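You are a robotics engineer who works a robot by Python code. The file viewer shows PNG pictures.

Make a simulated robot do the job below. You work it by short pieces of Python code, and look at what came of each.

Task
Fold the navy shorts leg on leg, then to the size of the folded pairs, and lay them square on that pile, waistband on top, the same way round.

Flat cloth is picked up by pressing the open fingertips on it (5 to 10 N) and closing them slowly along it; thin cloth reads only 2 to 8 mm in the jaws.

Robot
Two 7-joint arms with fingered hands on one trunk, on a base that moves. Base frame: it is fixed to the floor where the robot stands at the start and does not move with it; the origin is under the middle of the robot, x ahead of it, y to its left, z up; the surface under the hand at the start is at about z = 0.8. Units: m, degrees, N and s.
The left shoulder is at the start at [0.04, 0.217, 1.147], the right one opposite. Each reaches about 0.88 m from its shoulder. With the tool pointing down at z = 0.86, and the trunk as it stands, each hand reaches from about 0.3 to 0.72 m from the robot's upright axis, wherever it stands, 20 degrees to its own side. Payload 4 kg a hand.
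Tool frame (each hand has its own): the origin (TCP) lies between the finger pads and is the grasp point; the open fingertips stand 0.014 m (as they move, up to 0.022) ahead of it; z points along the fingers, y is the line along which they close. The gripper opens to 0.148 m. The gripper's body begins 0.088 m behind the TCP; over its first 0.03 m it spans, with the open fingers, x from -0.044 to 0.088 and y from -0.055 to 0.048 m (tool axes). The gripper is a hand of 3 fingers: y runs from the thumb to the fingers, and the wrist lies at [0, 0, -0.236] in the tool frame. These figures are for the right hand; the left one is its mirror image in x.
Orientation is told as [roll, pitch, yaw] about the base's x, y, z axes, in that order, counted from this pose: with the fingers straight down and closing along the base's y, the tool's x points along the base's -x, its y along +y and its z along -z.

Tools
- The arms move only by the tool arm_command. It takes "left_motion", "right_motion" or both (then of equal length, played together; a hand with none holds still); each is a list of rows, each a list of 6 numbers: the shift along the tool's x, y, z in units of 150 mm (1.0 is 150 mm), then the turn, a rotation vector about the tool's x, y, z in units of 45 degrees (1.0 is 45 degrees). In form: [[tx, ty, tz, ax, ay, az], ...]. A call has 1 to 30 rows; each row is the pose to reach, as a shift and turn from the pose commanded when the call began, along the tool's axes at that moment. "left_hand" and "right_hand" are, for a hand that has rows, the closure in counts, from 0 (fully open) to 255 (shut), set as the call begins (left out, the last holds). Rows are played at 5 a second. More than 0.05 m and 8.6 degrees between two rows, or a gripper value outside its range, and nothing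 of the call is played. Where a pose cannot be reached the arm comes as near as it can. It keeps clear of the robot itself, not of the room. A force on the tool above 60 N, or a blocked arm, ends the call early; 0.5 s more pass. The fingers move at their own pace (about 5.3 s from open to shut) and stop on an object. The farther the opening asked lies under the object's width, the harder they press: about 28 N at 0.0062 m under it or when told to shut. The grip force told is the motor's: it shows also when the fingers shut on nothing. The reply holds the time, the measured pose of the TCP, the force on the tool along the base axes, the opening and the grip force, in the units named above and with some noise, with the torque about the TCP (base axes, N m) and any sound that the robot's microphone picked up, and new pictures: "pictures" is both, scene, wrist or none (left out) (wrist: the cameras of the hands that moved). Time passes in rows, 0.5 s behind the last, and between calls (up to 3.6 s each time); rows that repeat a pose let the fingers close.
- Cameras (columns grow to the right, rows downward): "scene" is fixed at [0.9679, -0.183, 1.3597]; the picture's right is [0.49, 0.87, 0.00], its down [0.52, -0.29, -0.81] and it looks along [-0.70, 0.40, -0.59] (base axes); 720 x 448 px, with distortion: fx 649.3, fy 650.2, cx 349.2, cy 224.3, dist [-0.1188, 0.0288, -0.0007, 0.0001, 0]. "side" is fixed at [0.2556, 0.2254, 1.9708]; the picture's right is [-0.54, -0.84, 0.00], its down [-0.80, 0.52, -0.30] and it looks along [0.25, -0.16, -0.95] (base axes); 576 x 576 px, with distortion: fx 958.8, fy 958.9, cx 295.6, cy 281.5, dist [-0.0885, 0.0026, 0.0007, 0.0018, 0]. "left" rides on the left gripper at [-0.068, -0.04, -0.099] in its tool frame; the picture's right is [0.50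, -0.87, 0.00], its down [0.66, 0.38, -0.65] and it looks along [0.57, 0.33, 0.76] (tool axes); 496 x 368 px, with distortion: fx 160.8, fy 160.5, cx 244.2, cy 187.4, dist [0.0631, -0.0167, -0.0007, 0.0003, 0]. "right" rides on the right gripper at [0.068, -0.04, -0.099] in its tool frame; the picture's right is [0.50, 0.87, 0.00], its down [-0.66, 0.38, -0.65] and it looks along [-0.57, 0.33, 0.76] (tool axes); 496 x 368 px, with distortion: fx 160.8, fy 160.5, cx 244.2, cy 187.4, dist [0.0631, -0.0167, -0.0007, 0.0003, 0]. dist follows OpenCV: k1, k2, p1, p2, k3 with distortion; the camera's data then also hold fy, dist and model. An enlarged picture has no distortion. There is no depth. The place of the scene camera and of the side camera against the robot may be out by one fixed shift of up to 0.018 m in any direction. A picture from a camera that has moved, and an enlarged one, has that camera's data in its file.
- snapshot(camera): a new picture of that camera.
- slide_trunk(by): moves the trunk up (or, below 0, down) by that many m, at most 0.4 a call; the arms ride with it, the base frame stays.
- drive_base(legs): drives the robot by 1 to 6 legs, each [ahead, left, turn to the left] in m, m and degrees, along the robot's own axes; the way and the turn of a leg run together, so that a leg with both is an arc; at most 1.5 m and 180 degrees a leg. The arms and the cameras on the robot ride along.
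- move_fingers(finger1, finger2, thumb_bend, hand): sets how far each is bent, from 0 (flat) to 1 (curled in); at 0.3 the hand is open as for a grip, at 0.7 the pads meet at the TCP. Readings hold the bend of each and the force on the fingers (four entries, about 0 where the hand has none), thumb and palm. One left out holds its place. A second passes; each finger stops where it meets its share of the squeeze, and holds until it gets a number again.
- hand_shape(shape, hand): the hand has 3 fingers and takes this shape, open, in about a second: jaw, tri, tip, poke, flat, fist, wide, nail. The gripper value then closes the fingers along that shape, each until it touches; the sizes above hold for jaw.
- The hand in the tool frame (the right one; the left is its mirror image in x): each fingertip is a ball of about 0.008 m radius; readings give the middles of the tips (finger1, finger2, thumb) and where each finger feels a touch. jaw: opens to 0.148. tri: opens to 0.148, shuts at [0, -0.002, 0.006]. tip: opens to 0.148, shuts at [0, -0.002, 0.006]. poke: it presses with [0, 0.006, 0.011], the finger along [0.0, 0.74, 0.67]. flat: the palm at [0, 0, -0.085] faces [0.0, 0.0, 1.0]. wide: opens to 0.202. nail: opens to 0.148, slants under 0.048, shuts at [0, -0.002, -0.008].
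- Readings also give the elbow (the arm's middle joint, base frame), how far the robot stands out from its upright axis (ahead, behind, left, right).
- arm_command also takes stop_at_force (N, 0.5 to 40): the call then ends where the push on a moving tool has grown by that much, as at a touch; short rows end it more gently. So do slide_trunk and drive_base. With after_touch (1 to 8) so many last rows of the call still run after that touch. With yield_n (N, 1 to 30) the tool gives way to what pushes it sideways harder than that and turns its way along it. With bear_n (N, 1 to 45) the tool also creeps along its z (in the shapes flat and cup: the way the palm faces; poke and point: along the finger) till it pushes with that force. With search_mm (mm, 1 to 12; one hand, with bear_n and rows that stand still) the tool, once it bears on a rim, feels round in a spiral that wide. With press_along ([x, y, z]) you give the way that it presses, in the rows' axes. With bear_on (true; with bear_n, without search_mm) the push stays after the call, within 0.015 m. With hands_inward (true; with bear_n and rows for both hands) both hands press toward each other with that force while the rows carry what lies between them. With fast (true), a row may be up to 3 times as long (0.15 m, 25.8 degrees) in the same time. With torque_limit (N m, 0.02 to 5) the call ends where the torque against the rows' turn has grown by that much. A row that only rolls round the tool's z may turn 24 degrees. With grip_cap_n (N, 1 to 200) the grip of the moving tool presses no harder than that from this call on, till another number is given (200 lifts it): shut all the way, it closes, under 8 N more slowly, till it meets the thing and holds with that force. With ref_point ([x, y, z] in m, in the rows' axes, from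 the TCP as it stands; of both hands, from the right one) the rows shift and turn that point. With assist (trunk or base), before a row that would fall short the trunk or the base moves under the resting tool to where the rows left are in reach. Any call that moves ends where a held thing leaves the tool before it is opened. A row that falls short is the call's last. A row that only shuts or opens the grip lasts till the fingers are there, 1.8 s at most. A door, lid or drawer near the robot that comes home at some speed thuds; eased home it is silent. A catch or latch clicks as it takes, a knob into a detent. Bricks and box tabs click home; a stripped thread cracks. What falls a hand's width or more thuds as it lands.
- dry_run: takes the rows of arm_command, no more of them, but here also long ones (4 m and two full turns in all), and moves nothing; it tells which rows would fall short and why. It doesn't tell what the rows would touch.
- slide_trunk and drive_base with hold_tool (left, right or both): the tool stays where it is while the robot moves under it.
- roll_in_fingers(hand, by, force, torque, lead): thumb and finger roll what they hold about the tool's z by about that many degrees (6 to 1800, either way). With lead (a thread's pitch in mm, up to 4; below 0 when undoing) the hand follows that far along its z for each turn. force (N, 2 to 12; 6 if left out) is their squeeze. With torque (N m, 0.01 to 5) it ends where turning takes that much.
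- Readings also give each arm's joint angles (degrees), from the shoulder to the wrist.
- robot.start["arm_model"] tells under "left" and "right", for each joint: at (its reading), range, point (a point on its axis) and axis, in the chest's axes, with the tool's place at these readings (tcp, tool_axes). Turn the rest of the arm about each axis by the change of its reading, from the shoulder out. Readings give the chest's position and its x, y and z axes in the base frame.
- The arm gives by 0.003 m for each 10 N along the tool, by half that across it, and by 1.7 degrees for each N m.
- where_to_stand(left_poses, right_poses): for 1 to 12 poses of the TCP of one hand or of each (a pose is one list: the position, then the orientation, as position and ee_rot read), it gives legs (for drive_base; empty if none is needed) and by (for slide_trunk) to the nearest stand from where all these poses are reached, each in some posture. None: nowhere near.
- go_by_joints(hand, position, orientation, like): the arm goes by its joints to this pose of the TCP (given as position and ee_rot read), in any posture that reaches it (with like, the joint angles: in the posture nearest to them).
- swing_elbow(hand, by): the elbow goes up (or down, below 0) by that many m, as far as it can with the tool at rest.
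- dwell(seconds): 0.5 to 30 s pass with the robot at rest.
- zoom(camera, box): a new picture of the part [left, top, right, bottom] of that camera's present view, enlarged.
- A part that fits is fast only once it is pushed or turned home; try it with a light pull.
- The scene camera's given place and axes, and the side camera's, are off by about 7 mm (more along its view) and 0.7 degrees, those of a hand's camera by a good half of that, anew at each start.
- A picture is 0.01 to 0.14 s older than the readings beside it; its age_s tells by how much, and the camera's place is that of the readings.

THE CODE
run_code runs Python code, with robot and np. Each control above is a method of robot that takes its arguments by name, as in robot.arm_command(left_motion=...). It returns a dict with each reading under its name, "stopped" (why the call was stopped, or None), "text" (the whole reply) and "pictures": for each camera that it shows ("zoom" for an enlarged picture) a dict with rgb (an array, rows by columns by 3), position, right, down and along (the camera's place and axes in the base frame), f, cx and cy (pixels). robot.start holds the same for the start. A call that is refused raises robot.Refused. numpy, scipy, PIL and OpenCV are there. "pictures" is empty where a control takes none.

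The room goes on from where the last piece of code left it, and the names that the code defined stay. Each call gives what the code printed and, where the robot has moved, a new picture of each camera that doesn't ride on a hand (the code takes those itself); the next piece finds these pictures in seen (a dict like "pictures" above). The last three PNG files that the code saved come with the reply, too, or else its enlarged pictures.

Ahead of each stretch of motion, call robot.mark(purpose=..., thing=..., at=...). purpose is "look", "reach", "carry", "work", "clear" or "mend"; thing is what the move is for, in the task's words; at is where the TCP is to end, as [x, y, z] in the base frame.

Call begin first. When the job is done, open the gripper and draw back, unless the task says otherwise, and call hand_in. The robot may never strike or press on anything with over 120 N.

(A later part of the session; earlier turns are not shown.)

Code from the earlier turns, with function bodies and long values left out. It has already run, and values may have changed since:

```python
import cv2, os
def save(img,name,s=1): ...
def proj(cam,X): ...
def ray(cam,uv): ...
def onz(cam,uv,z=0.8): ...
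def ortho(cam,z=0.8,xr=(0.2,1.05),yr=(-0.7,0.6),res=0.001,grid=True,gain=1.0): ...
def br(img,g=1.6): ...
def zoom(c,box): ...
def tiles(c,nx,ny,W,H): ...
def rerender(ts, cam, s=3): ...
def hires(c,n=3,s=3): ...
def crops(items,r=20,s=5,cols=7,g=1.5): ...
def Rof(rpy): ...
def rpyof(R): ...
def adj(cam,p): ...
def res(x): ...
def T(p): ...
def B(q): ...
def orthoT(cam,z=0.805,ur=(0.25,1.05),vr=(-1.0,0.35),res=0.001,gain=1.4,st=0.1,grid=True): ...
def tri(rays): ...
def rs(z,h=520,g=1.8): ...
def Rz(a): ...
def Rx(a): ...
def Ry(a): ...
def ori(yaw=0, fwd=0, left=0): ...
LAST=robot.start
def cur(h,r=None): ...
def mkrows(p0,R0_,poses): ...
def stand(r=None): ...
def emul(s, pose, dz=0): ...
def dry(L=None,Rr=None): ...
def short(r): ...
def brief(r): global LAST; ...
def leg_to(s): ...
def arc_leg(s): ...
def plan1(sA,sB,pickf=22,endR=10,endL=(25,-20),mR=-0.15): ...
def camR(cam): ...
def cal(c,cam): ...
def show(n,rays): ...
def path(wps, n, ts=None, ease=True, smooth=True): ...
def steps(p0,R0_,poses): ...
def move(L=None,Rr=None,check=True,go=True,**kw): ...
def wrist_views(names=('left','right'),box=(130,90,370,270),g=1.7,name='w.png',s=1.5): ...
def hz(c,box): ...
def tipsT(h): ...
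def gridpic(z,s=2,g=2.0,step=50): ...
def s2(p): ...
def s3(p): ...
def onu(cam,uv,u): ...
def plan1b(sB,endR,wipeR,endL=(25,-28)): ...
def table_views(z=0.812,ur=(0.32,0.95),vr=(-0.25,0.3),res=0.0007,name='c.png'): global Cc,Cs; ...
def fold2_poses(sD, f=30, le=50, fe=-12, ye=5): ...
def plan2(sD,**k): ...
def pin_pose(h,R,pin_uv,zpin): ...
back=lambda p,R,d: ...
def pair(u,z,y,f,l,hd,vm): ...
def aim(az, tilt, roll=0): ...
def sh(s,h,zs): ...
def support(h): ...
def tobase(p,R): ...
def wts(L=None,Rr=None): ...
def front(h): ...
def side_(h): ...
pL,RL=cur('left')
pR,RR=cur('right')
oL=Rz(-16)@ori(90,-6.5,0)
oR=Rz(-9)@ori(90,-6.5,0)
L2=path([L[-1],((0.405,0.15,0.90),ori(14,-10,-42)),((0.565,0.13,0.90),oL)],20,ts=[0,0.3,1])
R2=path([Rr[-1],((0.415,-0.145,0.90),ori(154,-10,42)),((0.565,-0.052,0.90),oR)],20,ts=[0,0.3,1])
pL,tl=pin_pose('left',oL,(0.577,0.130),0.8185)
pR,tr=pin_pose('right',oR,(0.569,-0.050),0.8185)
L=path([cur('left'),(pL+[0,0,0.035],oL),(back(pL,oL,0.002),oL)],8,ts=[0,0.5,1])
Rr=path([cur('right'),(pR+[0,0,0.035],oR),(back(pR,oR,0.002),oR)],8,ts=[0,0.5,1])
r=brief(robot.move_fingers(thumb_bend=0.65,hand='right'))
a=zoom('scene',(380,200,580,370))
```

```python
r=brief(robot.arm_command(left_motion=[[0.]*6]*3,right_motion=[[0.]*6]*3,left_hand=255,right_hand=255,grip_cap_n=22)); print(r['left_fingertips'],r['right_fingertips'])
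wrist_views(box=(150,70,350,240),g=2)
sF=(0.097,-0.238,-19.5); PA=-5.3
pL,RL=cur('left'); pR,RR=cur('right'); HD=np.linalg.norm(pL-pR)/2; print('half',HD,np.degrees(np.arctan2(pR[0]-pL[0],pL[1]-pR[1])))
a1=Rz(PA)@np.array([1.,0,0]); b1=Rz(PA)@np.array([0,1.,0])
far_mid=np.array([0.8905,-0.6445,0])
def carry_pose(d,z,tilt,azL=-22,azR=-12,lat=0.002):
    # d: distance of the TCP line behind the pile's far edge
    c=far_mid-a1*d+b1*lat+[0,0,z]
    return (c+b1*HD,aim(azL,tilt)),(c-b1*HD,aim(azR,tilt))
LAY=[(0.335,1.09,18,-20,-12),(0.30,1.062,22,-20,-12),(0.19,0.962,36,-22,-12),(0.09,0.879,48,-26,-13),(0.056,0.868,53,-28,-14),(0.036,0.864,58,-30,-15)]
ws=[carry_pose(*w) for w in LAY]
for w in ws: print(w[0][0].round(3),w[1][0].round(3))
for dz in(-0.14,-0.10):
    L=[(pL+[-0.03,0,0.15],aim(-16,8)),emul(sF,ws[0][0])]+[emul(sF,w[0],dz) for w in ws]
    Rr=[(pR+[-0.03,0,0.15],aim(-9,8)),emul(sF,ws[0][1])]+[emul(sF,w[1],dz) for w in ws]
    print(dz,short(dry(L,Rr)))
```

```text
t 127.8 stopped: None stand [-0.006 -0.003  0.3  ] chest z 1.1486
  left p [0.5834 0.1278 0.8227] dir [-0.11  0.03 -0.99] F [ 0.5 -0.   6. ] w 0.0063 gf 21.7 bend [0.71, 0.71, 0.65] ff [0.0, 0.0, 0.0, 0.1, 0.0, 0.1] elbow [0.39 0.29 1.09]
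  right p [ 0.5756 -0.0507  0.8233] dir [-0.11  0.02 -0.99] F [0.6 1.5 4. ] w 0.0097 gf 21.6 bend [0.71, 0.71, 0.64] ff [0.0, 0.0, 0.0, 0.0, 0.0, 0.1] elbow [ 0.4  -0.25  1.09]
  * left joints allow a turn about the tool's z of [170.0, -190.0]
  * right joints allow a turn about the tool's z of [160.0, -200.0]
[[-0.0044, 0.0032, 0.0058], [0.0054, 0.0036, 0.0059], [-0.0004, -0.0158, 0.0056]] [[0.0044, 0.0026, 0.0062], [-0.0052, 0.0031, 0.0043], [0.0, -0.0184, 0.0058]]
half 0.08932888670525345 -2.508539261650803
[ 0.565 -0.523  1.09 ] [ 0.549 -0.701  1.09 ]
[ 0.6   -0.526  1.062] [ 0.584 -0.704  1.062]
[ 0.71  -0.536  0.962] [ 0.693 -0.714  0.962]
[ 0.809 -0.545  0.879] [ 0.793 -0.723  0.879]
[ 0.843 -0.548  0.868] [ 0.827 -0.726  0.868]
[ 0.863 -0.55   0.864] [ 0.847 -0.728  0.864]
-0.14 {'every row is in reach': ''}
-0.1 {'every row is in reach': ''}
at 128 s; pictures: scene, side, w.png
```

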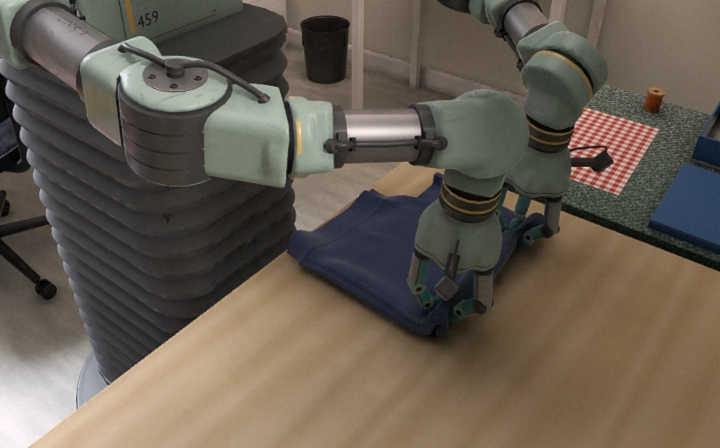

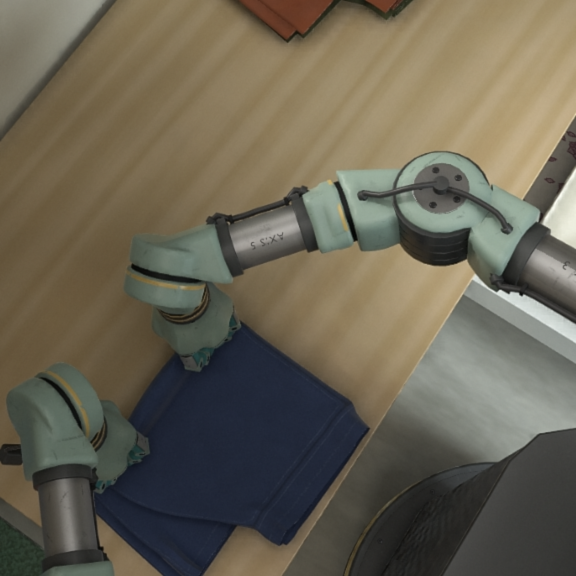

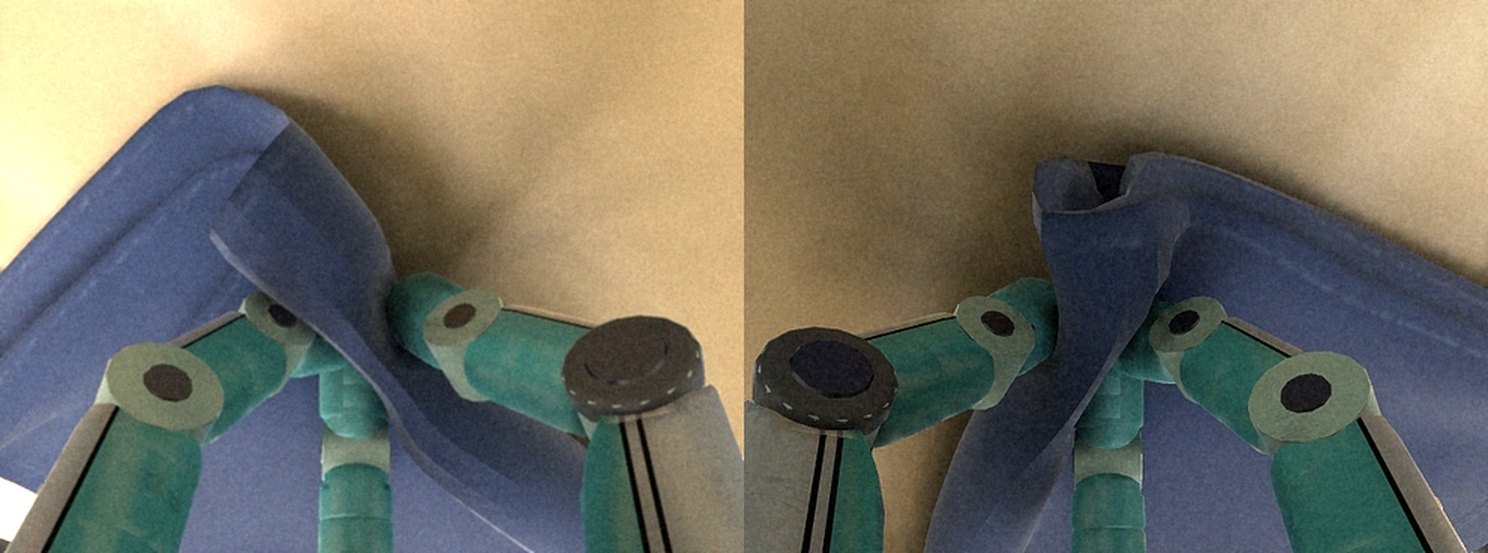

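```python
robot.mark(purpose='carry',thing='folded navy shorts, onto the pile',at=[float(x) for x in B(ws[4][1][0])])
eL,eR=emul(sF,ws[0][0]),emul(sF,ws[0][1]); print(eL[0],eR[0])
def two_path(wL,wR,n,ts,hd):
    L=path(wL,n,ts=ts); Rr=path(wR,n,ts=ts); oL_,oR_=[],[]
    for (a,Ra),(b,Rb) in zip(L,Rr):
        c=(a+b)/2; d=(a-b)/np.linalg.norm(a-b); oL_.append((c+d*hd,Ra)); oR_.append((c-d*hd,Rb))
    return oL_,oR_
wL=[(pL,RL),(pL+[-0.015,0,0.05],aim(-16,-2)),(pL+[-0.05,-0.005,0.17],aim(-16,6)),(pL+[-0.05,-0.06,0.255],aim(-13,12)),eL]
wR=[(pR,RR),(pR+[-0.015,0,0.05],aim(-9,-2)),(pR+[-0.05,-0.005,0.17],aim(-9,6)),(pR+[-0.035,-0.06,0.255],aim(-5,12)),eR]
L,Rr=two_path(wL,wR,26,[0,0.14,0.40,0.63,1],HD)
r=move(L,Rr)
if r:
    print(r['left_fingertips'],r['right_fingertips'])
    wrist_views(box=(0,0,496,368),g=2)
```

```text
[ 0.5315 -0.112   1.09  ] [ 0.5762 -0.285   1.09  ]
L step (np.float64(0.0253), np.float64(1.8))
R step (np.float64(0.0256), np.float64(1.8))
t 134.3 stopped: None stand [-0.006 -0.003  0.3  ] chest z 1.1476
  left p [ 0.5302 -0.1118  1.0865] dir [ 0.31  0.   -0.95] F [ 0.2 -0.6 -1.3] w 0.006 gf 22.1 bend [0.71, 0.71, 0.65] ff [0.0, 0.0, 0.1, 0.1, 0.0, 0.0] elbow [0.38 0.15 1.25]
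  right p [ 0.5744 -0.2852  1.0881] dir [ 0.3   0.04 -0.95] F [ 0.7 -0.5 -1.2] w 0.0095 gf 21.8 bend [0.71, 0.72, 0.64] ff [0.0, 0.0, 0.1, 0.0, 0.0, 0.0] elbow [ 0.29 -0.47  1.24]
  * left joints allow a turn about the tool's z of [220.0, -150.0]
  * right joints allow a turn about the tool's z of [190.0, -180.0]
[[-0.0048, 0.0019, 0.0057], [0.006, 0.0037, 0.005], [-0.0004, -0.0158, 0.0056]] [[0.0041, 0.0017, 0.005], [-0.0041, 0.0017, 0.0043], [0.0, -0.0184, 0.0058]]
at 135 s; pictures: scene, side, w.png
```

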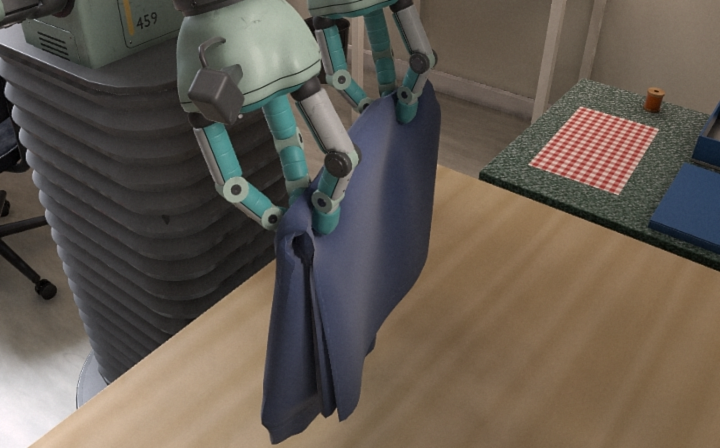

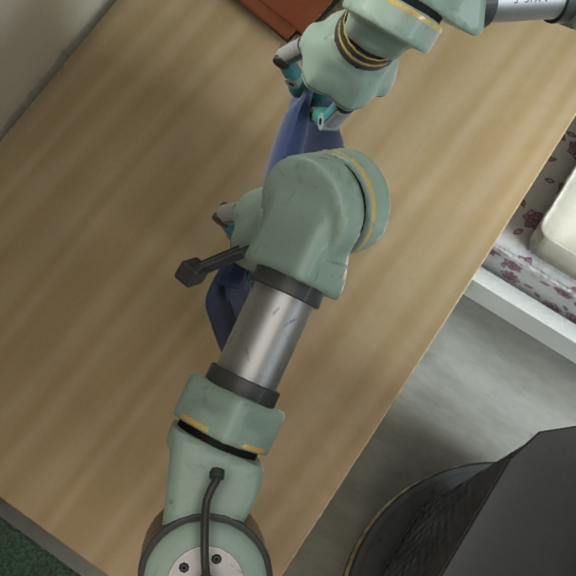

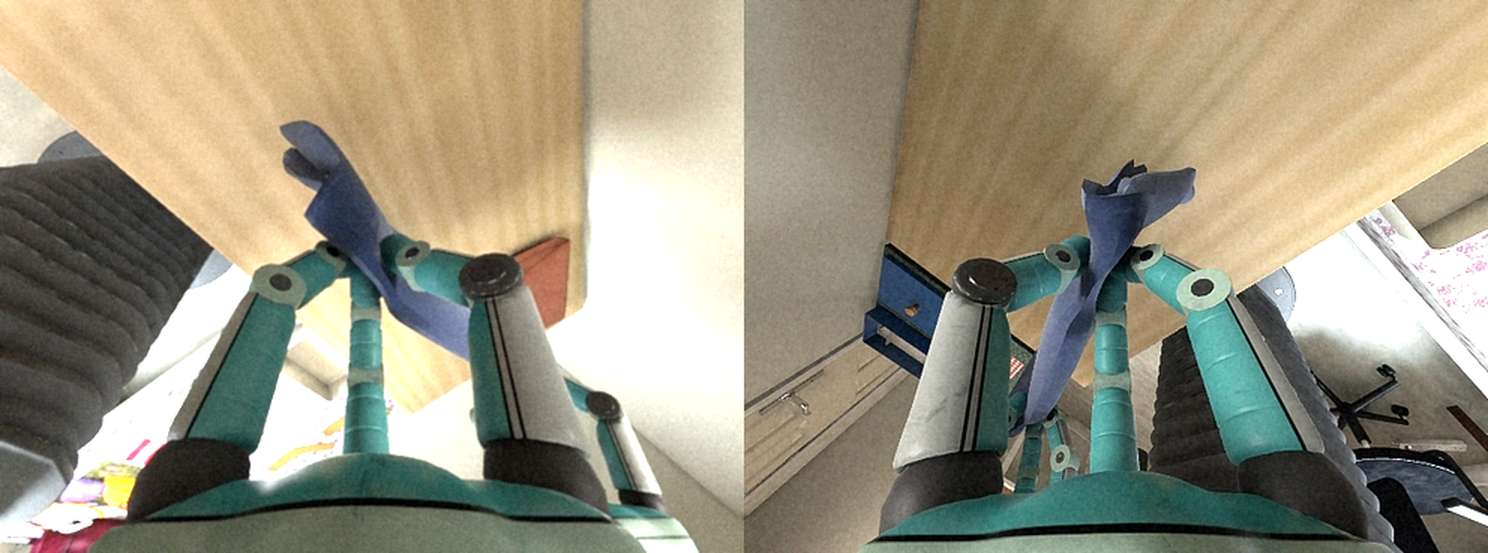

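```python
print(stand(), sF, arc_leg(sF))
print(LAY)
for w in ws: print(w)
print(LAST.keys())
```

```text
[-0.0056 -0.0029  0.3   ] (0.097, -0.238, -19.5) [0.141093584529756, -0.2157669284066112, -19.8]
[(0.335, 1.09, 18, -20, -12), (0.3, 1.062, 22, -20, -12), (0.19, 0.962, 36, -22, -12), (0.09, 0.879, 48, -26, -13), (0.056, 0.868, 53, -28, -14), (0.036, 0.864, 58, -30, -15)]
((array([ 0.5654, -0.5226,  1.09  ]), array([[-0.342 , -0.8937,  0.2904],
       [-0.9397,  0.3253, -0.1057],
       [-0.    , -0.309 , -0.9511]])), (array([ 0.5489, -0.7005,  1.09  ]), array([[-0.2079, -0.9303,  0.3023],
       [-0.9781,  0.1977, -0.0642],
       [-0.    , -0.309 , -0.9511]])))
((array([ 0.6002, -0.5259,  1.062 ]), array([[-0.342 , -0.8713,  0.352 ],
       [-0.9397,  0.3171, -0.1281],
       [-0.    , -0.3746, -0.9272]])), (array([ 0.5837, -0.7037,  1.062 ]), array([[-0.2079, -0.9069,  0.3664],
       [-0.9781,  0.1928, -0.0779],
       [-0.    , -0.3746, -0.9272]])))
((array([ 0.7097, -0.536 ,  0.962 ]), array([[-0.3746, -0.7501,  0.545 ],
       [-0.9272,  0.3031, -0.2202],
       [-0.    , -0.5878, -0.809 ]])), (array([ 0.6932, -0.7139,  0.962 ]), array([[-0.2079, -0.7913,  0.5749],
       [-0.9781,  0.1682, -0.1222],
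       [-0.    , -0.5878, -0.809 ]])))
((array([ 0.8093, -0.5452,  0.879 ]), array([[-0.4384, -0.6014,  0.6679],
       [-0.8988,  0.2933, -0.3258],
       [-0.    , -0.7431, -0.6691]])), (array([ 0.7928, -0.7231,  0.879 ]), array([[-0.225 , -0.652 ,  0.7241],
       [-0.9744,  0.1505, -0.1672],
       [-0.    , -0.7431, -0.6691]])))
((array([ 0.8432, -0.5484,  0.868 ]), array([[-0.4695, -0.5314,  0.7052],
       [-0.8829,  0.2825, -0.3749],
       [-0.    , -0.7986, -0.6018]])), (array([ 0.8267, -0.7263,  0.868 ]), array([[-0.2419, -0.5839,  0.7749],
       [-0.9703,  0.1456, -0.1932],
       [-0.    , -0.7986, -0.6018]])))
((array([ 0.8631, -0.5502,  0.864 ]), array([[-0.5   , -0.4589,  0.7344],
       [-0.866 ,  0.265 , -0.424 ],
       [-0.    , -0.848 , -0.5299]])), (array([ 0.8466, -0.7281,  0.864 ]), array([[-0.2588, -0.5119,  0.8192],
       [-0.9659,  0.1372, -0.2195],
       [-0.    , -0.848 , -0.5299]])))
dict_keys(['stopped', 'text', 't', 'left_position', 'left_ee_rot', 'left_force', 'left_wrist_torque', 'left_gripper_width', 'left_grip_force', 'left_shape', 'left_bend', 'left_finger forces', 'left_fingertips', 'left_joint angles', 'left_elbow', 'right_position', 'right_ee_rot', 'right_force', 'right_wrist_torque', 'right_gripper_width', 'right_grip_force', 'right_shape', 'right_bend', 'right_finger forces', 'right_fingertips', 'right_joint angles', 'right_elbow', "left joints allow a turn about the tool's z of", "right joints allow a turn about the tool's z of", 'trunk travel left (down, up)', 'robot x, y, heading', 'stands out', 'chest position', 'chest axes', 'pictures'])
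at 135 s; pictures: none, as the robot has not moved
```

```python
def arc_pts(s0,leg,n=20):
    a,l,t=leg; out=[]
    for k in range(n+1):
        f=k/n; th=np.radians(t)*f
        V=np.eye(2) if abs(th)<1e-6 else np.array([[np.sin(th),-(1-np.cos(th))],[1-np.cos(th),np.sin(th)]])/th
        q=Rz(s0[2])[:2,:2]@(V@np.array([a,l])*f)
        out.append((s0[0]+q[0],s0[1]+q[1],s0[2]+t*f))
    return out
s0=stand()
hl=Rz(-s0[2])@(cur('left')[0]-[s0[0],s0[1],0]); hr=Rz(-s0[2])@(cur('right')[0]-[s0[0],s0[1],0])
for s in arc_pts(s0,arc_leg(sF),10):
    Q=Rz(s[2])[:2,:2]; c=[np.array(s[:2])+Q@np.array([0.124,y]) for y in(0.065,-0.065)]
    print(np.round(s,3),'table %.3f'%(0.346-max(x[0] for x in c)-0.098),'rail %.3f'%(min(x[1] for x in c)-0.098+0.459),'leg %.3f'%(np.hypot(s[0]-0.36,s[1]+0.39)-0.28),(Rz(s[2])@hl+[s[0],s[1],0]).round(3),(Rz(s[2])@hr+[s[0],s[1],0]).round(3))
print(LAST['stands out'], LAST['trunk travel left (down, up)'])
print(T(LAST['left_elbow']),T(LAST['right_elbow']))
save(np.hstack([cv2.resize(br(robot.snapshot(camera='scene')['pictures']['scene']['rgb'],1.4),None,fx=576/448,fy=576/448),br(robot.snapshot(camera='side')['pictures']['side']['rgb'],1.4)]),'a.png')
```

```text
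[-0.006 -0.003  0.3  ] table 0.129 rail 0.294 leg 0.252 [ 0.53  -0.112  1.086] [ 0.574 -0.285  1.088]
[ 0.008 -0.025 -1.68 ] table 0.114 rail 0.268 leg 0.227 [ 0.54  -0.152  1.086] [ 0.578 -0.327  1.088]
[ 0.021 -0.047 -3.66 ] table 0.099 rail 0.241 leg 0.202 [ 0.548 -0.192  1.087] [ 0.58  -0.369  1.088]
[ 0.034 -0.07  -5.64 ] table 0.085 rail 0.215 leg 0.177 [ 0.555 -0.233  1.086] [ 0.581 -0.41   1.088]
[ 0.045 -0.093 -7.62 ] table 0.071 rail 0.188 leg 0.153 [ 0.561 -0.274  1.086] [ 0.581 -0.452  1.088]
[ 0.056 -0.116 -9.6  ] table 0.059 rail 0.160 leg 0.129 [ 0.565 -0.315  1.086] [ 0.579 -0.494  1.088]
[  0.066  -0.14  -11.58 ] table 0.048 rail 0.133 leg 0.106 [ 0.568 -0.357  1.086] [ 0.575 -0.535  1.088]
[  0.075  -0.164 -13.56 ] table 0.037 rail 0.105 leg 0.084 [ 0.569 -0.398  1.086] [ 0.57  -0.577  1.088]
[  0.083  -0.188 -15.54 ] table 0.028 rail 0.077 leg 0.063 [ 0.569 -0.439  1.087] [ 0.564 -0.618  1.088]
[  0.09   -0.213 -17.52 ] table 0.020 rail 0.049 leg 0.042 [ 0.567 -0.481  1.086] [ 0.556 -0.659  1.088]
[  0.097  -0.238 -19.5  ] table 0.012 rail 0.020 leg 0.024 [ 0.564 -0.522  1.086] [ 0.547 -0.7    1.088]
[0.63, 0.28, 0.28, 0.53] [-0.32, 0.186]
[0.3841 0.1536 1.25  ] [ 0.2934 -0.4689  1.239 ]
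at 135 s; pictures: a.png
```

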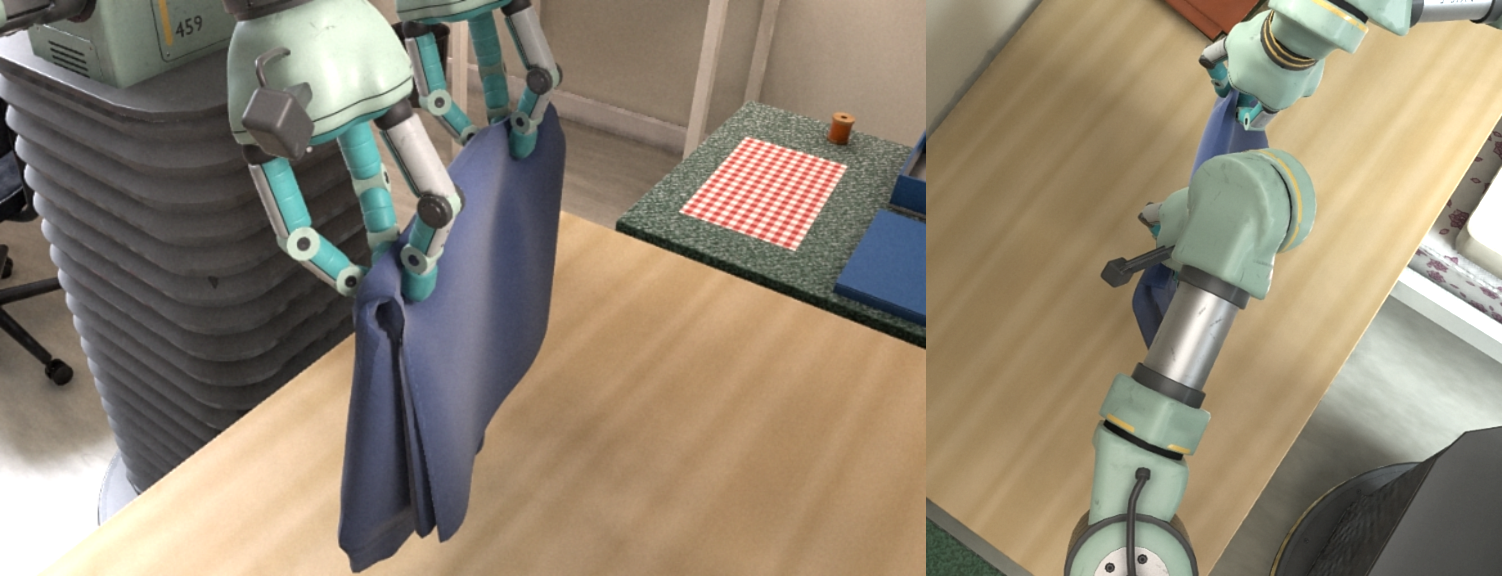

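```python
sG=(0.095,-0.236,-19.5)
robot.mark(purpose='carry',thing='folded navy shorts to the pile',at=B(ws[4][0][0]/2+ws[4][1][0]/2).round(3).tolist())
r=brief(robot.drive_base(legs=[arc_leg(sG)]))
wrist_views(box=(0,0,496,368))
```

```text
t 137.3 stopped: None stand [  0.096  -0.245 -20.1  ] chest z 1.1476
  left p [ 0.5602 -0.5281  1.0856] dir [ 0.29 -0.1  -0.95] F [-0.5 -0.9 -1.2] w 0.0061 gf 21.6 bend [0.71, 0.71, 0.65] ff [0.1, 0.0, 0.0, 0.0, 0.0, 0.1] elbow [ 0.51 -0.23  1.25]
  right p [ 0.5421 -0.7063  1.0867] dir [ 0.3  -0.06 -0.95] F [ 0.6 -0.1 -1.2] w 0.0095 gf 22.0 bend [0.71, 0.72, 0.64] ff [0.0, 0.0, 0.1, 0.0, 0.1, 0.0] elbow [ 0.21 -0.78  1.24]
at 138 s; pictures: scene, side, w.png
```

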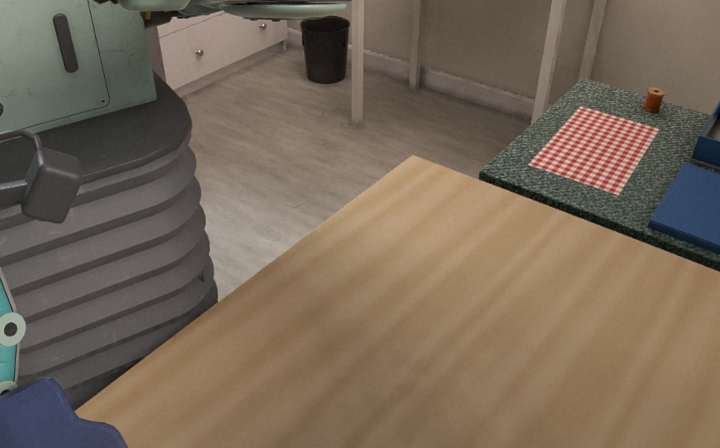

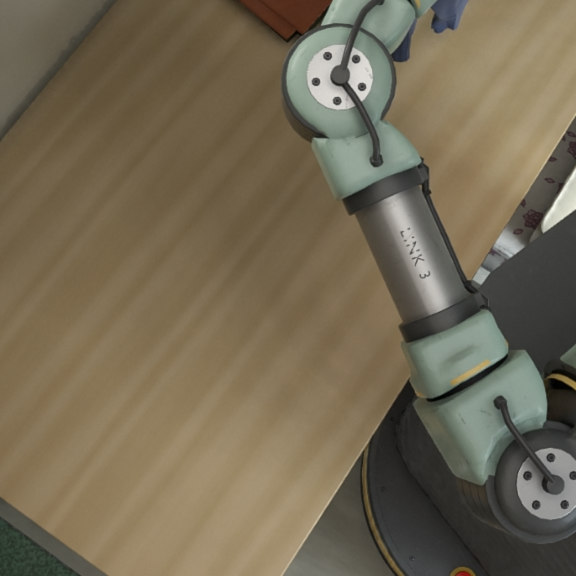

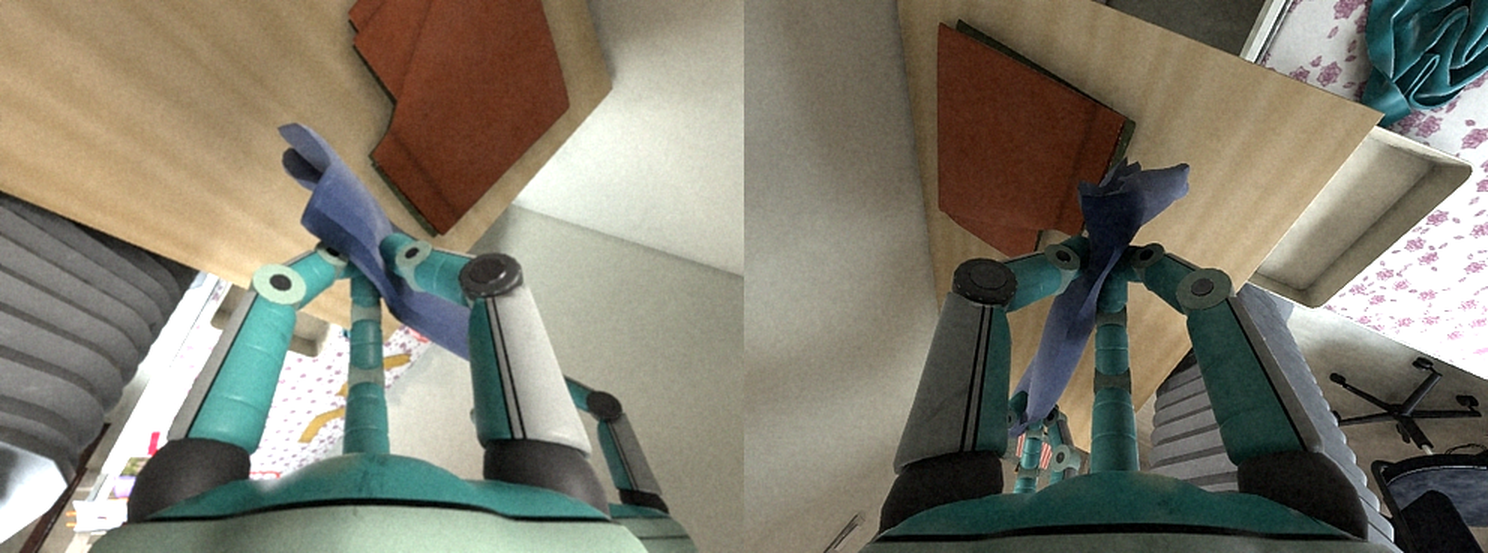

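```python
print(far_mid,a1,b1)
PL=hz('left',(180,0,420,180)); PR=hz('right',(100,0,340,180))
ims=[orthoT(c,0.834,ur=(0.5,1.0),vr=(-0.88,-0.40),res=0.0007,st=0.05,gain=2.0) for c in (PL,PR)]
save(np.hstack(ims),'o.png')
save(np.hstack([br(PL['rgb'],2),br(PR['rgb'],2)]),'z.png',1.5)
```

```text
[ 0.8905 -0.6445  0.    ] [ 0.9957 -0.0924  0.    ] [0.0924 0.9957 0.    ]
at 140 s; pictures: o.png, z.png
```

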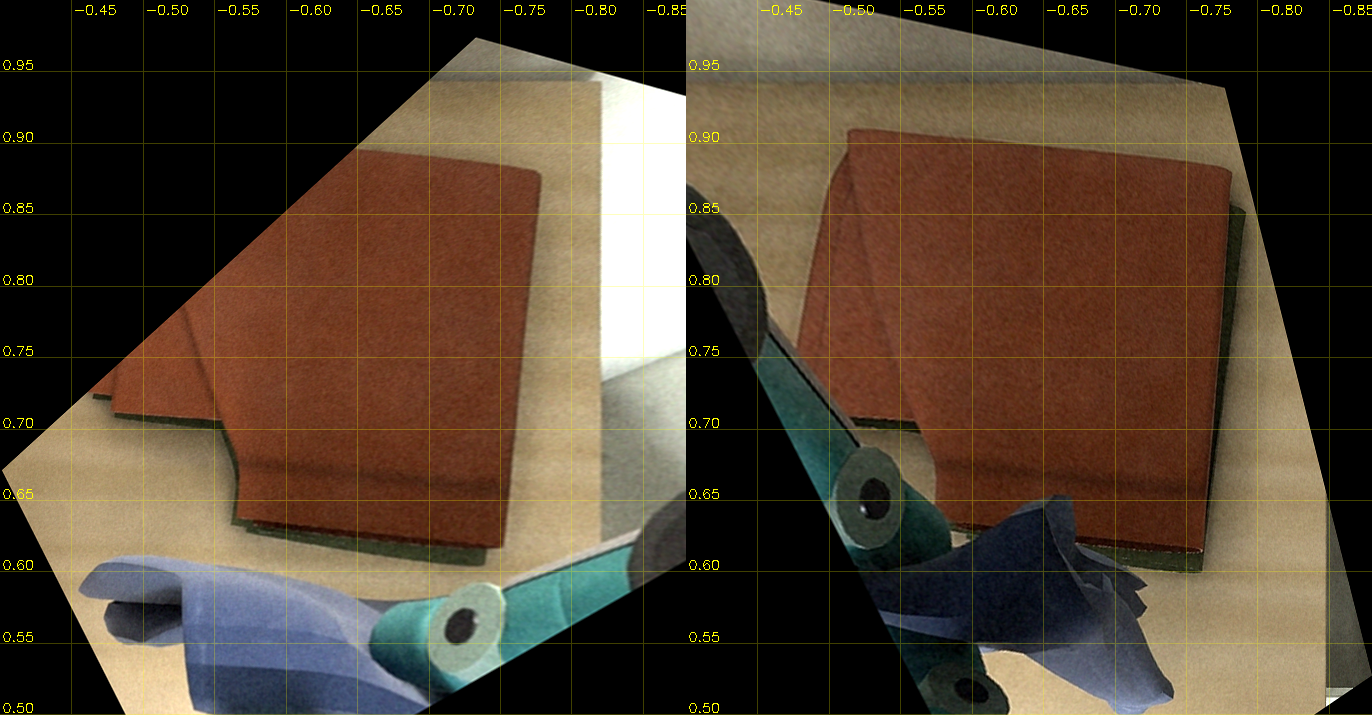

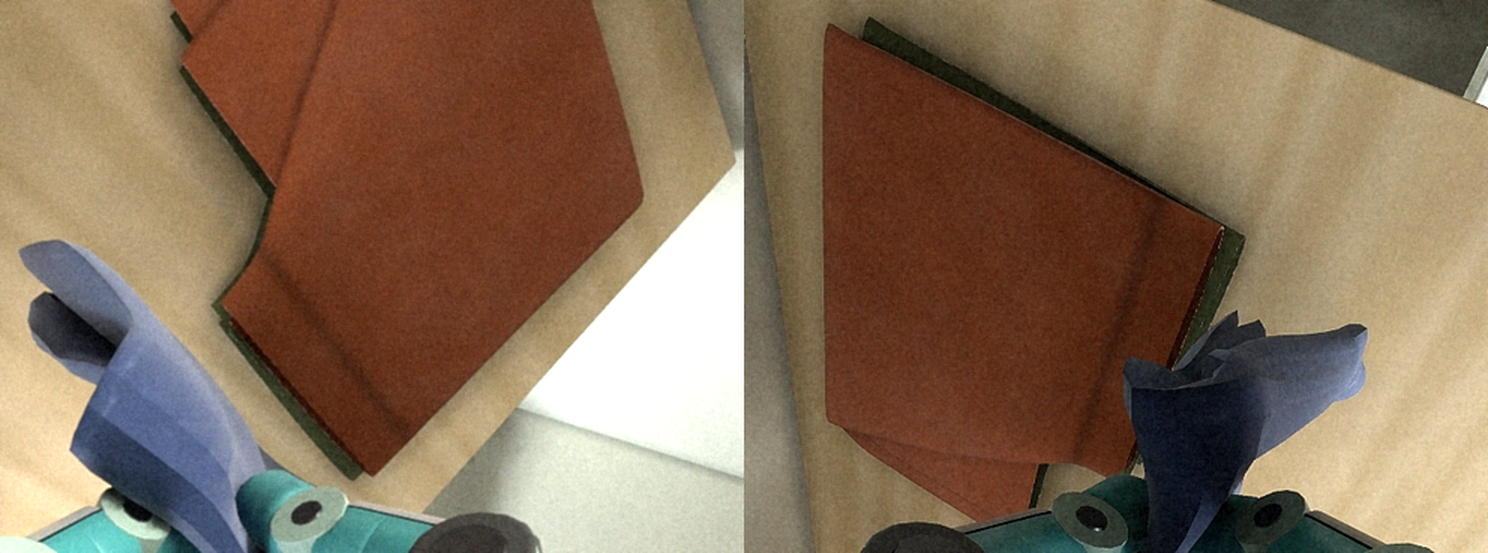

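```python
far_mid=np.array([0.893,-0.646,0.0])
LAY=[(0.288,1.062,22,-20,-12),(0.18,0.962,36,-22,-12),(0.088,0.881,48,-26,-13),(0.056,0.868,53,-28,-14),(0.036,0.864,58,-30,-15)]
ws=[carry_pose(*w) for w in LAY]
for dz in (0,-0.06,-0.10,-0.14):
    s=stand()
    wL=[cur('left')]+[emul(s,w[0],dz) for w in ws]; wR=[cur('right')]+[emul(s,w[1],dz) for w in ws]
    print(dz, short(robot.dry_run(left_motion=mkrows(*cur('left'),wL[1:]),right_motion=mkrows(*cur('right'),wR[1:]))))
```

```text
0 {'right hand would fall short': 'row 5 (row 5: the arm is stretched; short by 0.011 m and 3.0 degrees; the last pose is in reach with the trunk moved by -0.05 m; with assist the robot looks for a place from which the rows are in reach)'}
-0.06 {'every row is in reach': ''}
-0.1 {'every row is in reach': ''}
-0.14 {'every row is in reach': ''}
at 140 s; pictures: scene, side
```

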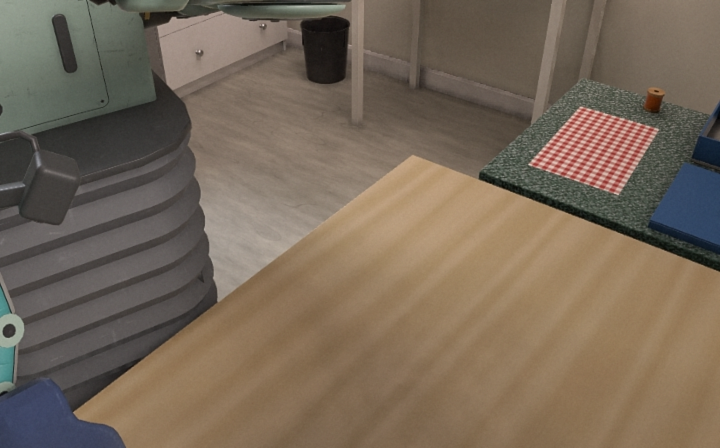

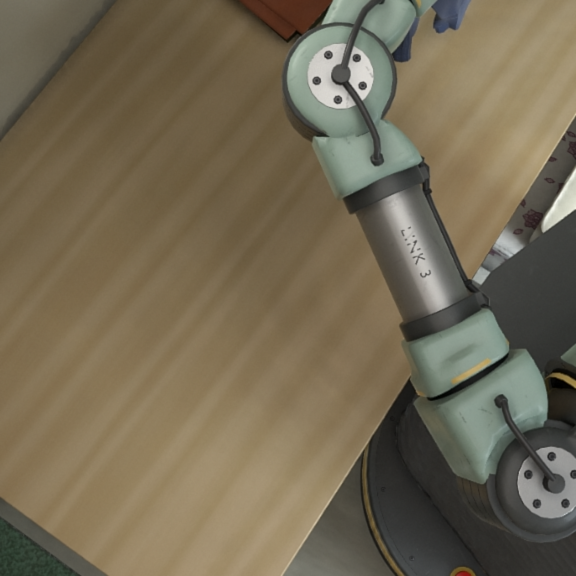

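```python
r=brief(robot.slide_trunk(by=-0.12,hold_tool='both'))
ZL=hz('left',(160,60,300,165)); ZR=hz('right',(200,70,340,175)); ZS=hz('side',(330,0,490,110))
save(np.vstack([np.hstack([br(ZL['rgb'],1.8),br(ZR['rgb'],2.2)])]),'z.png',1.5); save(br(ZS['rgb'],1.6),'s.png',1.5)
print(ZL['rgb'].shape,ZR['rgb'].shape,ZS['rgb'].shape)
```

```text
t 142.1 stopped: None stand [  0.096  -0.245 -20.   ] chest z 1.0302
  left p [ 0.5603 -0.5265  1.0872] dir [ 0.29 -0.1  -0.95] F [-0.4 -0.6 -1.1] w 0.0061 gf 22.3 bend [0.71, 0.71, 0.65] ff [0.0, 0.1, 0.1, 0.1, 0.0, 0.0] elbow [ 0.47 -0.24  1.21]
  right p [ 0.5428 -0.7043  1.088 ] dir [ 0.3  -0.07 -0.95] F [ 0.7 -0.4 -1.5] w 0.0095 gf 22.3 bend [0.71, 0.72, 0.64] ff [0.0, 0.1, 0.1, 0.0, 0.0, 0.0] elbow [ 0.22 -0.74  1.19]
(369, 496, 3) (369, 496, 3) (576, 576, 3)
at 143 s; pictures: scene, side, z.png, s.png
```

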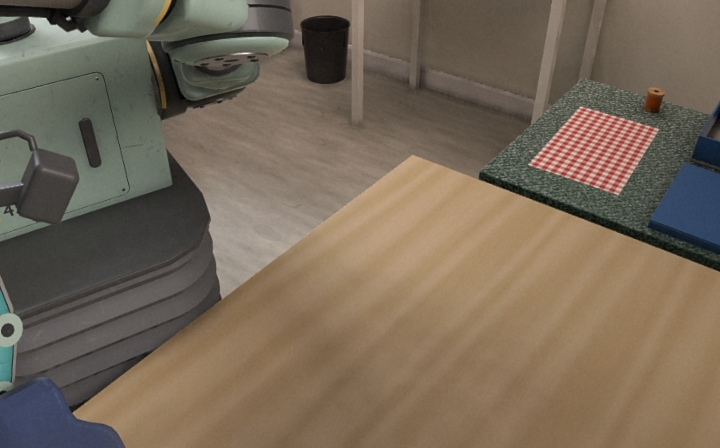

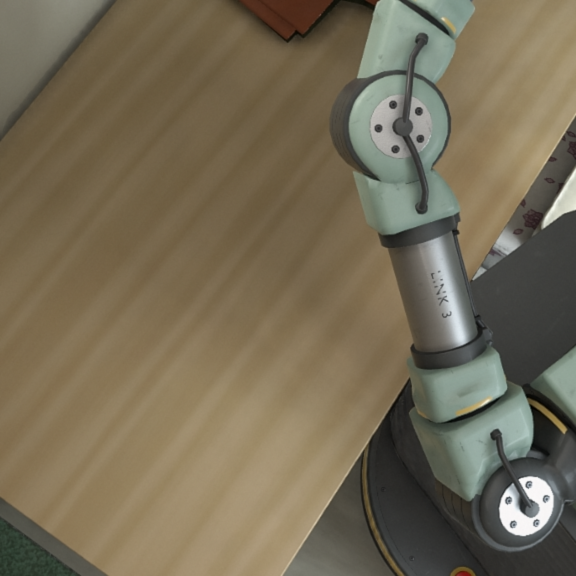

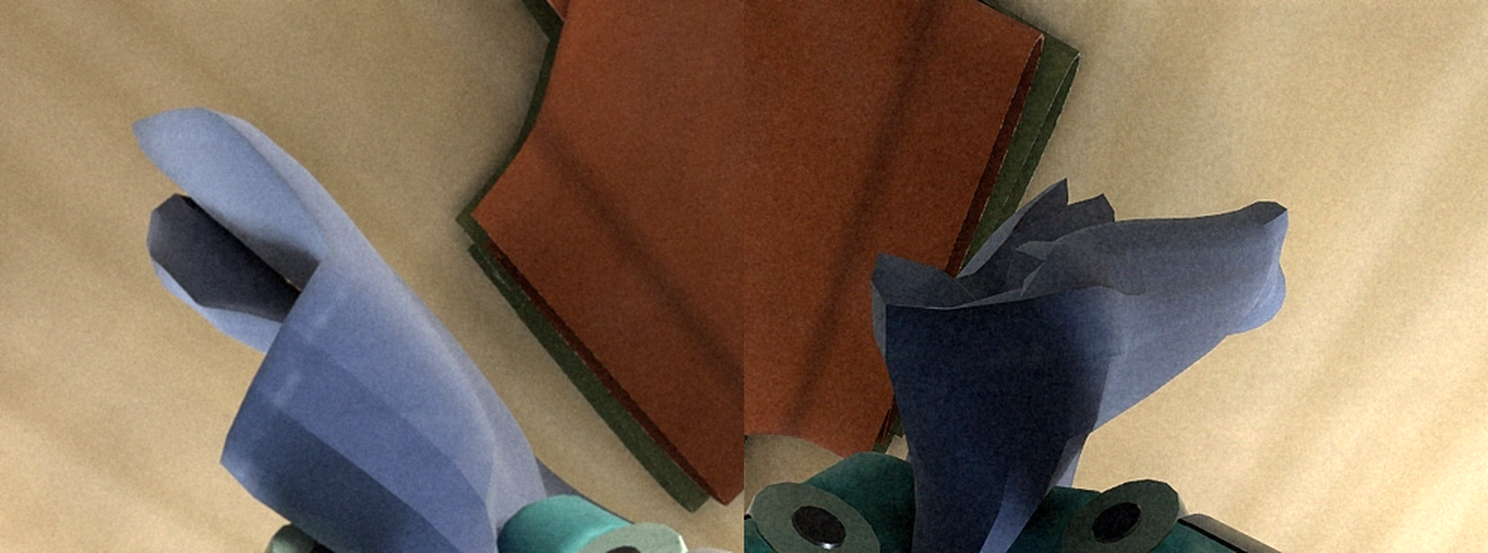

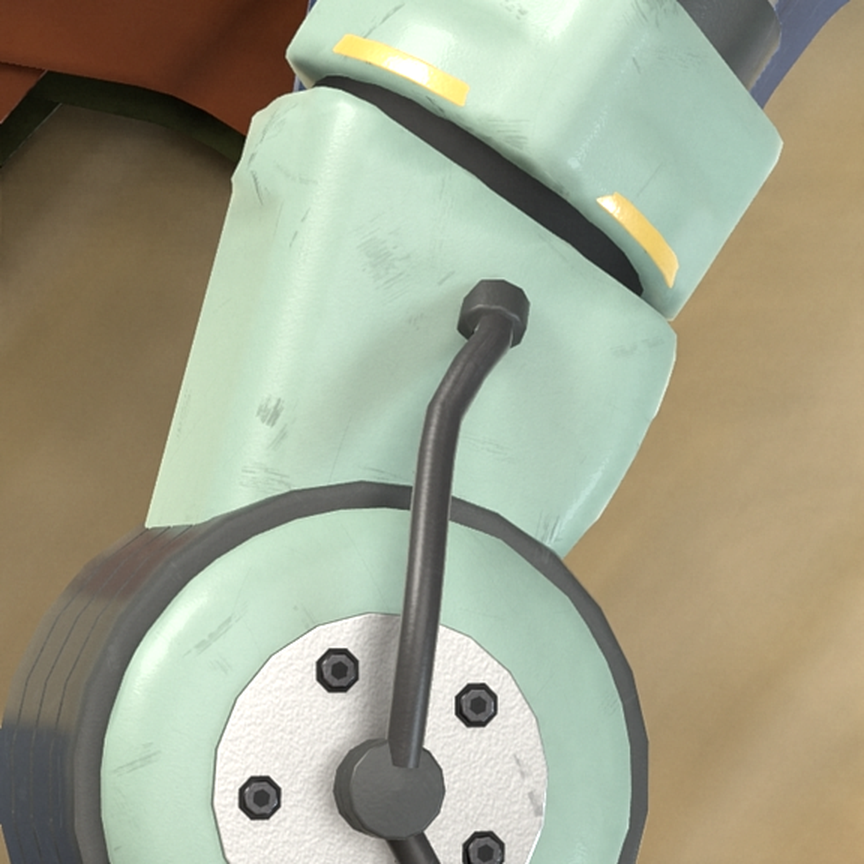

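```python
def dl(p):
    q=np.asarray(p)-far_mid; return np.array([-q@a1,q@b1,p[2]]).round(4)
print('hands',dl(cur('left')[0]),dl(cur('right')[0]))
for nm,c,px,zs in [('waist right',ZR,(354,140),(0.85,0.865)),('hem right a',ZR,(214,120),(0.88,0.90)),('hem right b',ZR,(241,131),(0.88,0.90)),('fold right end',ZR,(90,172),(1.07,1.09,1.11)),
                   ('hem left a',ZL,(90,83),(0.90,0.92,0.94)),('hem left b',ZL,(100,150),(0.90,0.92,0.94)),('fold left end',ZL,(148,308),(1.08,1.10,1.12))]:
    print(nm,[dl(T(onz(c,np.array([px],float),z)[0])) for z in zs])
for nm,p in dict(nr=(0.616,-0.756,0.82),nl=(0.637,-0.567,0.82),fr=(0.880,-0.780,0.834),fl=(0.908,-0.513,0.834),hem=(0.725,-0.463,0.82),hem2=(0.712,-0.478,0.82)).items(): print(nm,dl(np.array(p)))
```

```text
hands [0.3423 0.0883 1.0872] [ 0.3433 -0.0904  1.088 ]
waist right [array([ 0.368 , -0.1283,  0.85  ]), array([ 0.367 , -0.1296,  0.865 ])]
hem right a [array([ 0.3011, -0.1099,  0.88  ]), array([ 0.3038, -0.113 ,  0.9   ])]
hem right b [array([ 0.3156, -0.1113,  0.88  ]), array([ 0.3173, -0.1143,  0.9   ])]
fold right end [array([ 0.3066, -0.119 ,  1.07  ]), array([ 0.3125, -0.1254,  1.09  ]), array([ 0.3184, -0.1318,  1.11  ])]
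hem left a [array([0.3206, 0.1604, 0.9   ]), array([0.3204, 0.1597, 0.92  ]), array([0.3202, 0.1591, 0.94  ])]
hem left b [array([0.3387, 0.1437, 0.9   ]), array([0.3373, 0.1442, 0.92  ]), array([0.3358, 0.1447, 0.94  ])]
fold left end [array([0.3428, 0.1263, 1.08  ]), array([0.3384, 0.1307, 1.1   ]), array([0.3339, 0.1351, 1.12  ])]
nr [ 0.2657 -0.1351  0.82  ]
nl [0.2622 0.055  0.82  ]
fr [ 0.0006 -0.1346  0.834 ]
fl [-0.0027  0.1338  0.834 ]
hem [0.1842 0.1667 0.82  ]
hem2 [0.1957 0.1506 0.82  ]
at 143 s; pictures: none, as the robot has not moved
```

```python
LAY=[(0.283,1.062,22,-20,-12,0.0),(0.177,0.962,36,-22,-12,0.0),(0.088,0.883,48,-26,-13,0.0)]
ws=[carry_pose(*w) for w in LAY]
wL=[cur('left')]+[w[0] for w in ws]; wR=[cur('right')]+[w[1] for w in ws]
L,Rr=two_path(wL,wR,18,[0,0.19,0.62,1.0],HD)
print(np.array([dl((a[0]+b[0])/2) for a,b in zip(L,Rr)]))
robot.mark(purpose='carry',thing='folded navy shorts onto the pile',at=B((L[-1][0]+Rr[-1][0])/2).round(3).tolist())
r=move(L,Rr)
wrist_views(box=(0,0,496,368),g=2.0)
```

```text
[[ 0.3323 -0.0008  1.0841]
 [ 0.3194 -0.0006  1.0794]
 [ 0.3047 -0.0003  1.0732]
 [ 0.2888 -0.0001  1.0653]
 [ 0.2725  0.0001  1.0552]
 [ 0.2558  0.0002  1.0421]
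 [ 0.239   0.0002  1.0264]
 [ 0.2221  0.0001  1.0089]
 [ 0.2054  0.0001  0.9907]
 [ 0.1886  0.      0.9732]
 [ 0.172   0.      0.9574]
 [ 0.1559  0.      0.9429]
 [ 0.1409 -0.      0.9294]
 [ 0.1272 -0.      0.9172]
 [ 0.1149 -0.      0.9064]
 [ 0.1042 -0.      0.897 ]
 [ 0.0952 -0.      0.8892]
 [ 0.088   0.      0.883 ]]
L step (np.float64(0.0248), np.float64(2.3))
R step (np.float64(0.0247), np.float64(2.3))
t 146.9 stopped: None stand [  0.096  -0.245 -20.   ] chest z 1.0288
  left p [ 0.8137 -0.5488  0.8823] dir [ 0.67 -0.32 -0.67] F [-1.1 -0.7 -0.2] w 0.0061 gf 22.2 bend [0.71, 0.71, 0.65] ff [0.0, 0.1, 0.1, 0.0, 0.0, 0.0] elbow [ 0.54 -0.21  1.04]
  right p [ 0.7964 -0.7267  0.8831] dir [ 0.73 -0.17 -0.67] F [ 0.8 -1.8 -0.9] w 0.0095 gf 22.0 bend [0.71, 0.72, 0.64] ff [0.0, 0.0, 0.1, 0.0, 0.0, 0.0] elbow [ 0.34 -0.69  1.02]
  * left joints allow a turn about the tool's z of [220.0, -140.0]
  * right joints allow a turn about the tool's z of [180.0, -190.0]
at 147 s; pictures: scene, side, w.png
```

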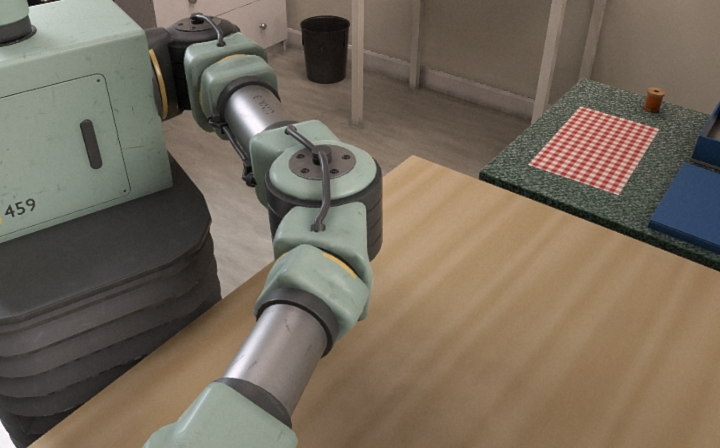

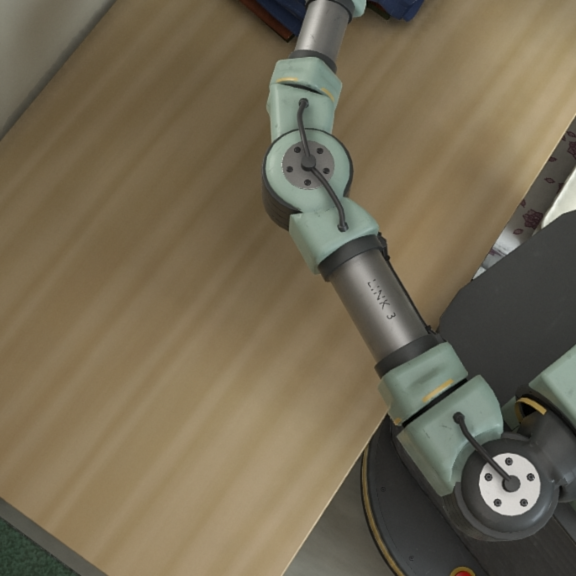

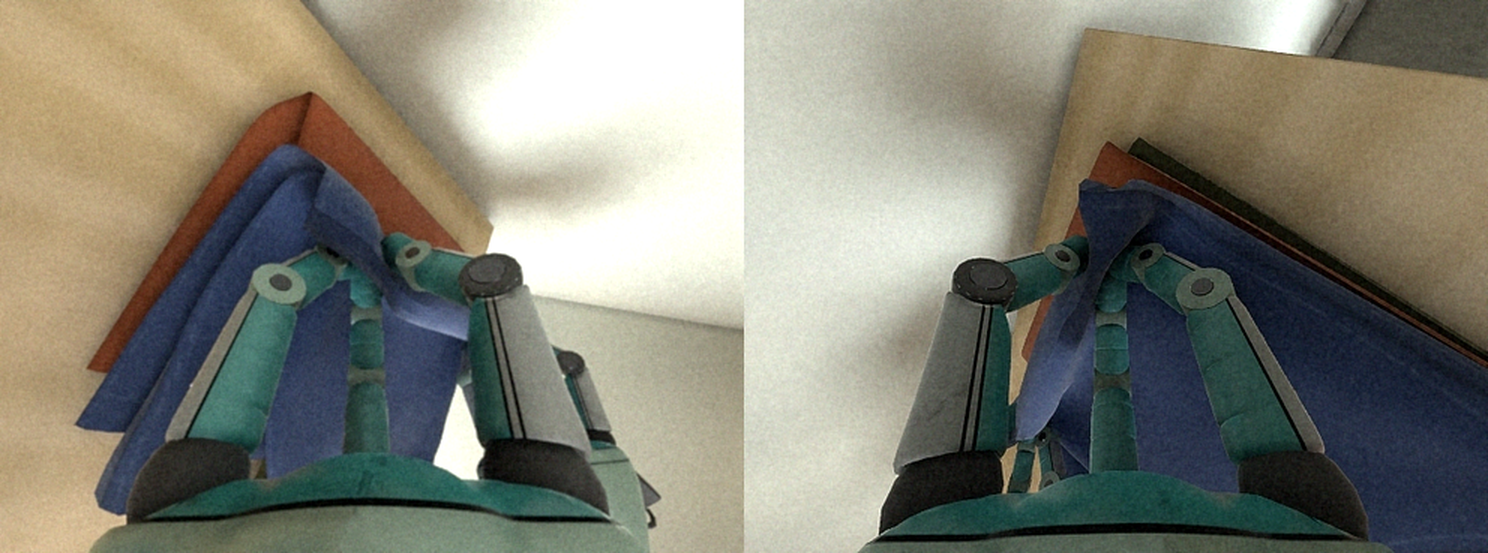

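```python
ZS=hz('side',(230,0,440,70)); save(br(ZS['rgb'],2.2),'s.png',2)
PL=hires('left',3,3); PL=cal('left',PL); PR=cal('right',hires('right',3,3))
ims=[orthoT(ZS,0.825,ur=(0.55,0.95),vr=(-0.62,-0.40),res=0.0005,st=0.05,gain=2.4),orthoT(PL,0.825,ur=(0.55,0.95),vr=(-0.62,-0.40),res=0.0005,st=0.05,gain=2.2),orthoT(PR,0.832,ur=(0.55,0.95),vr=(-0.85,-0.60),res=0.0005,st=0.05,gain=2.4)]
save(np.hstack(ims),'o.png')
```

```text
at 147 s; pictures: s.png, o.png
```

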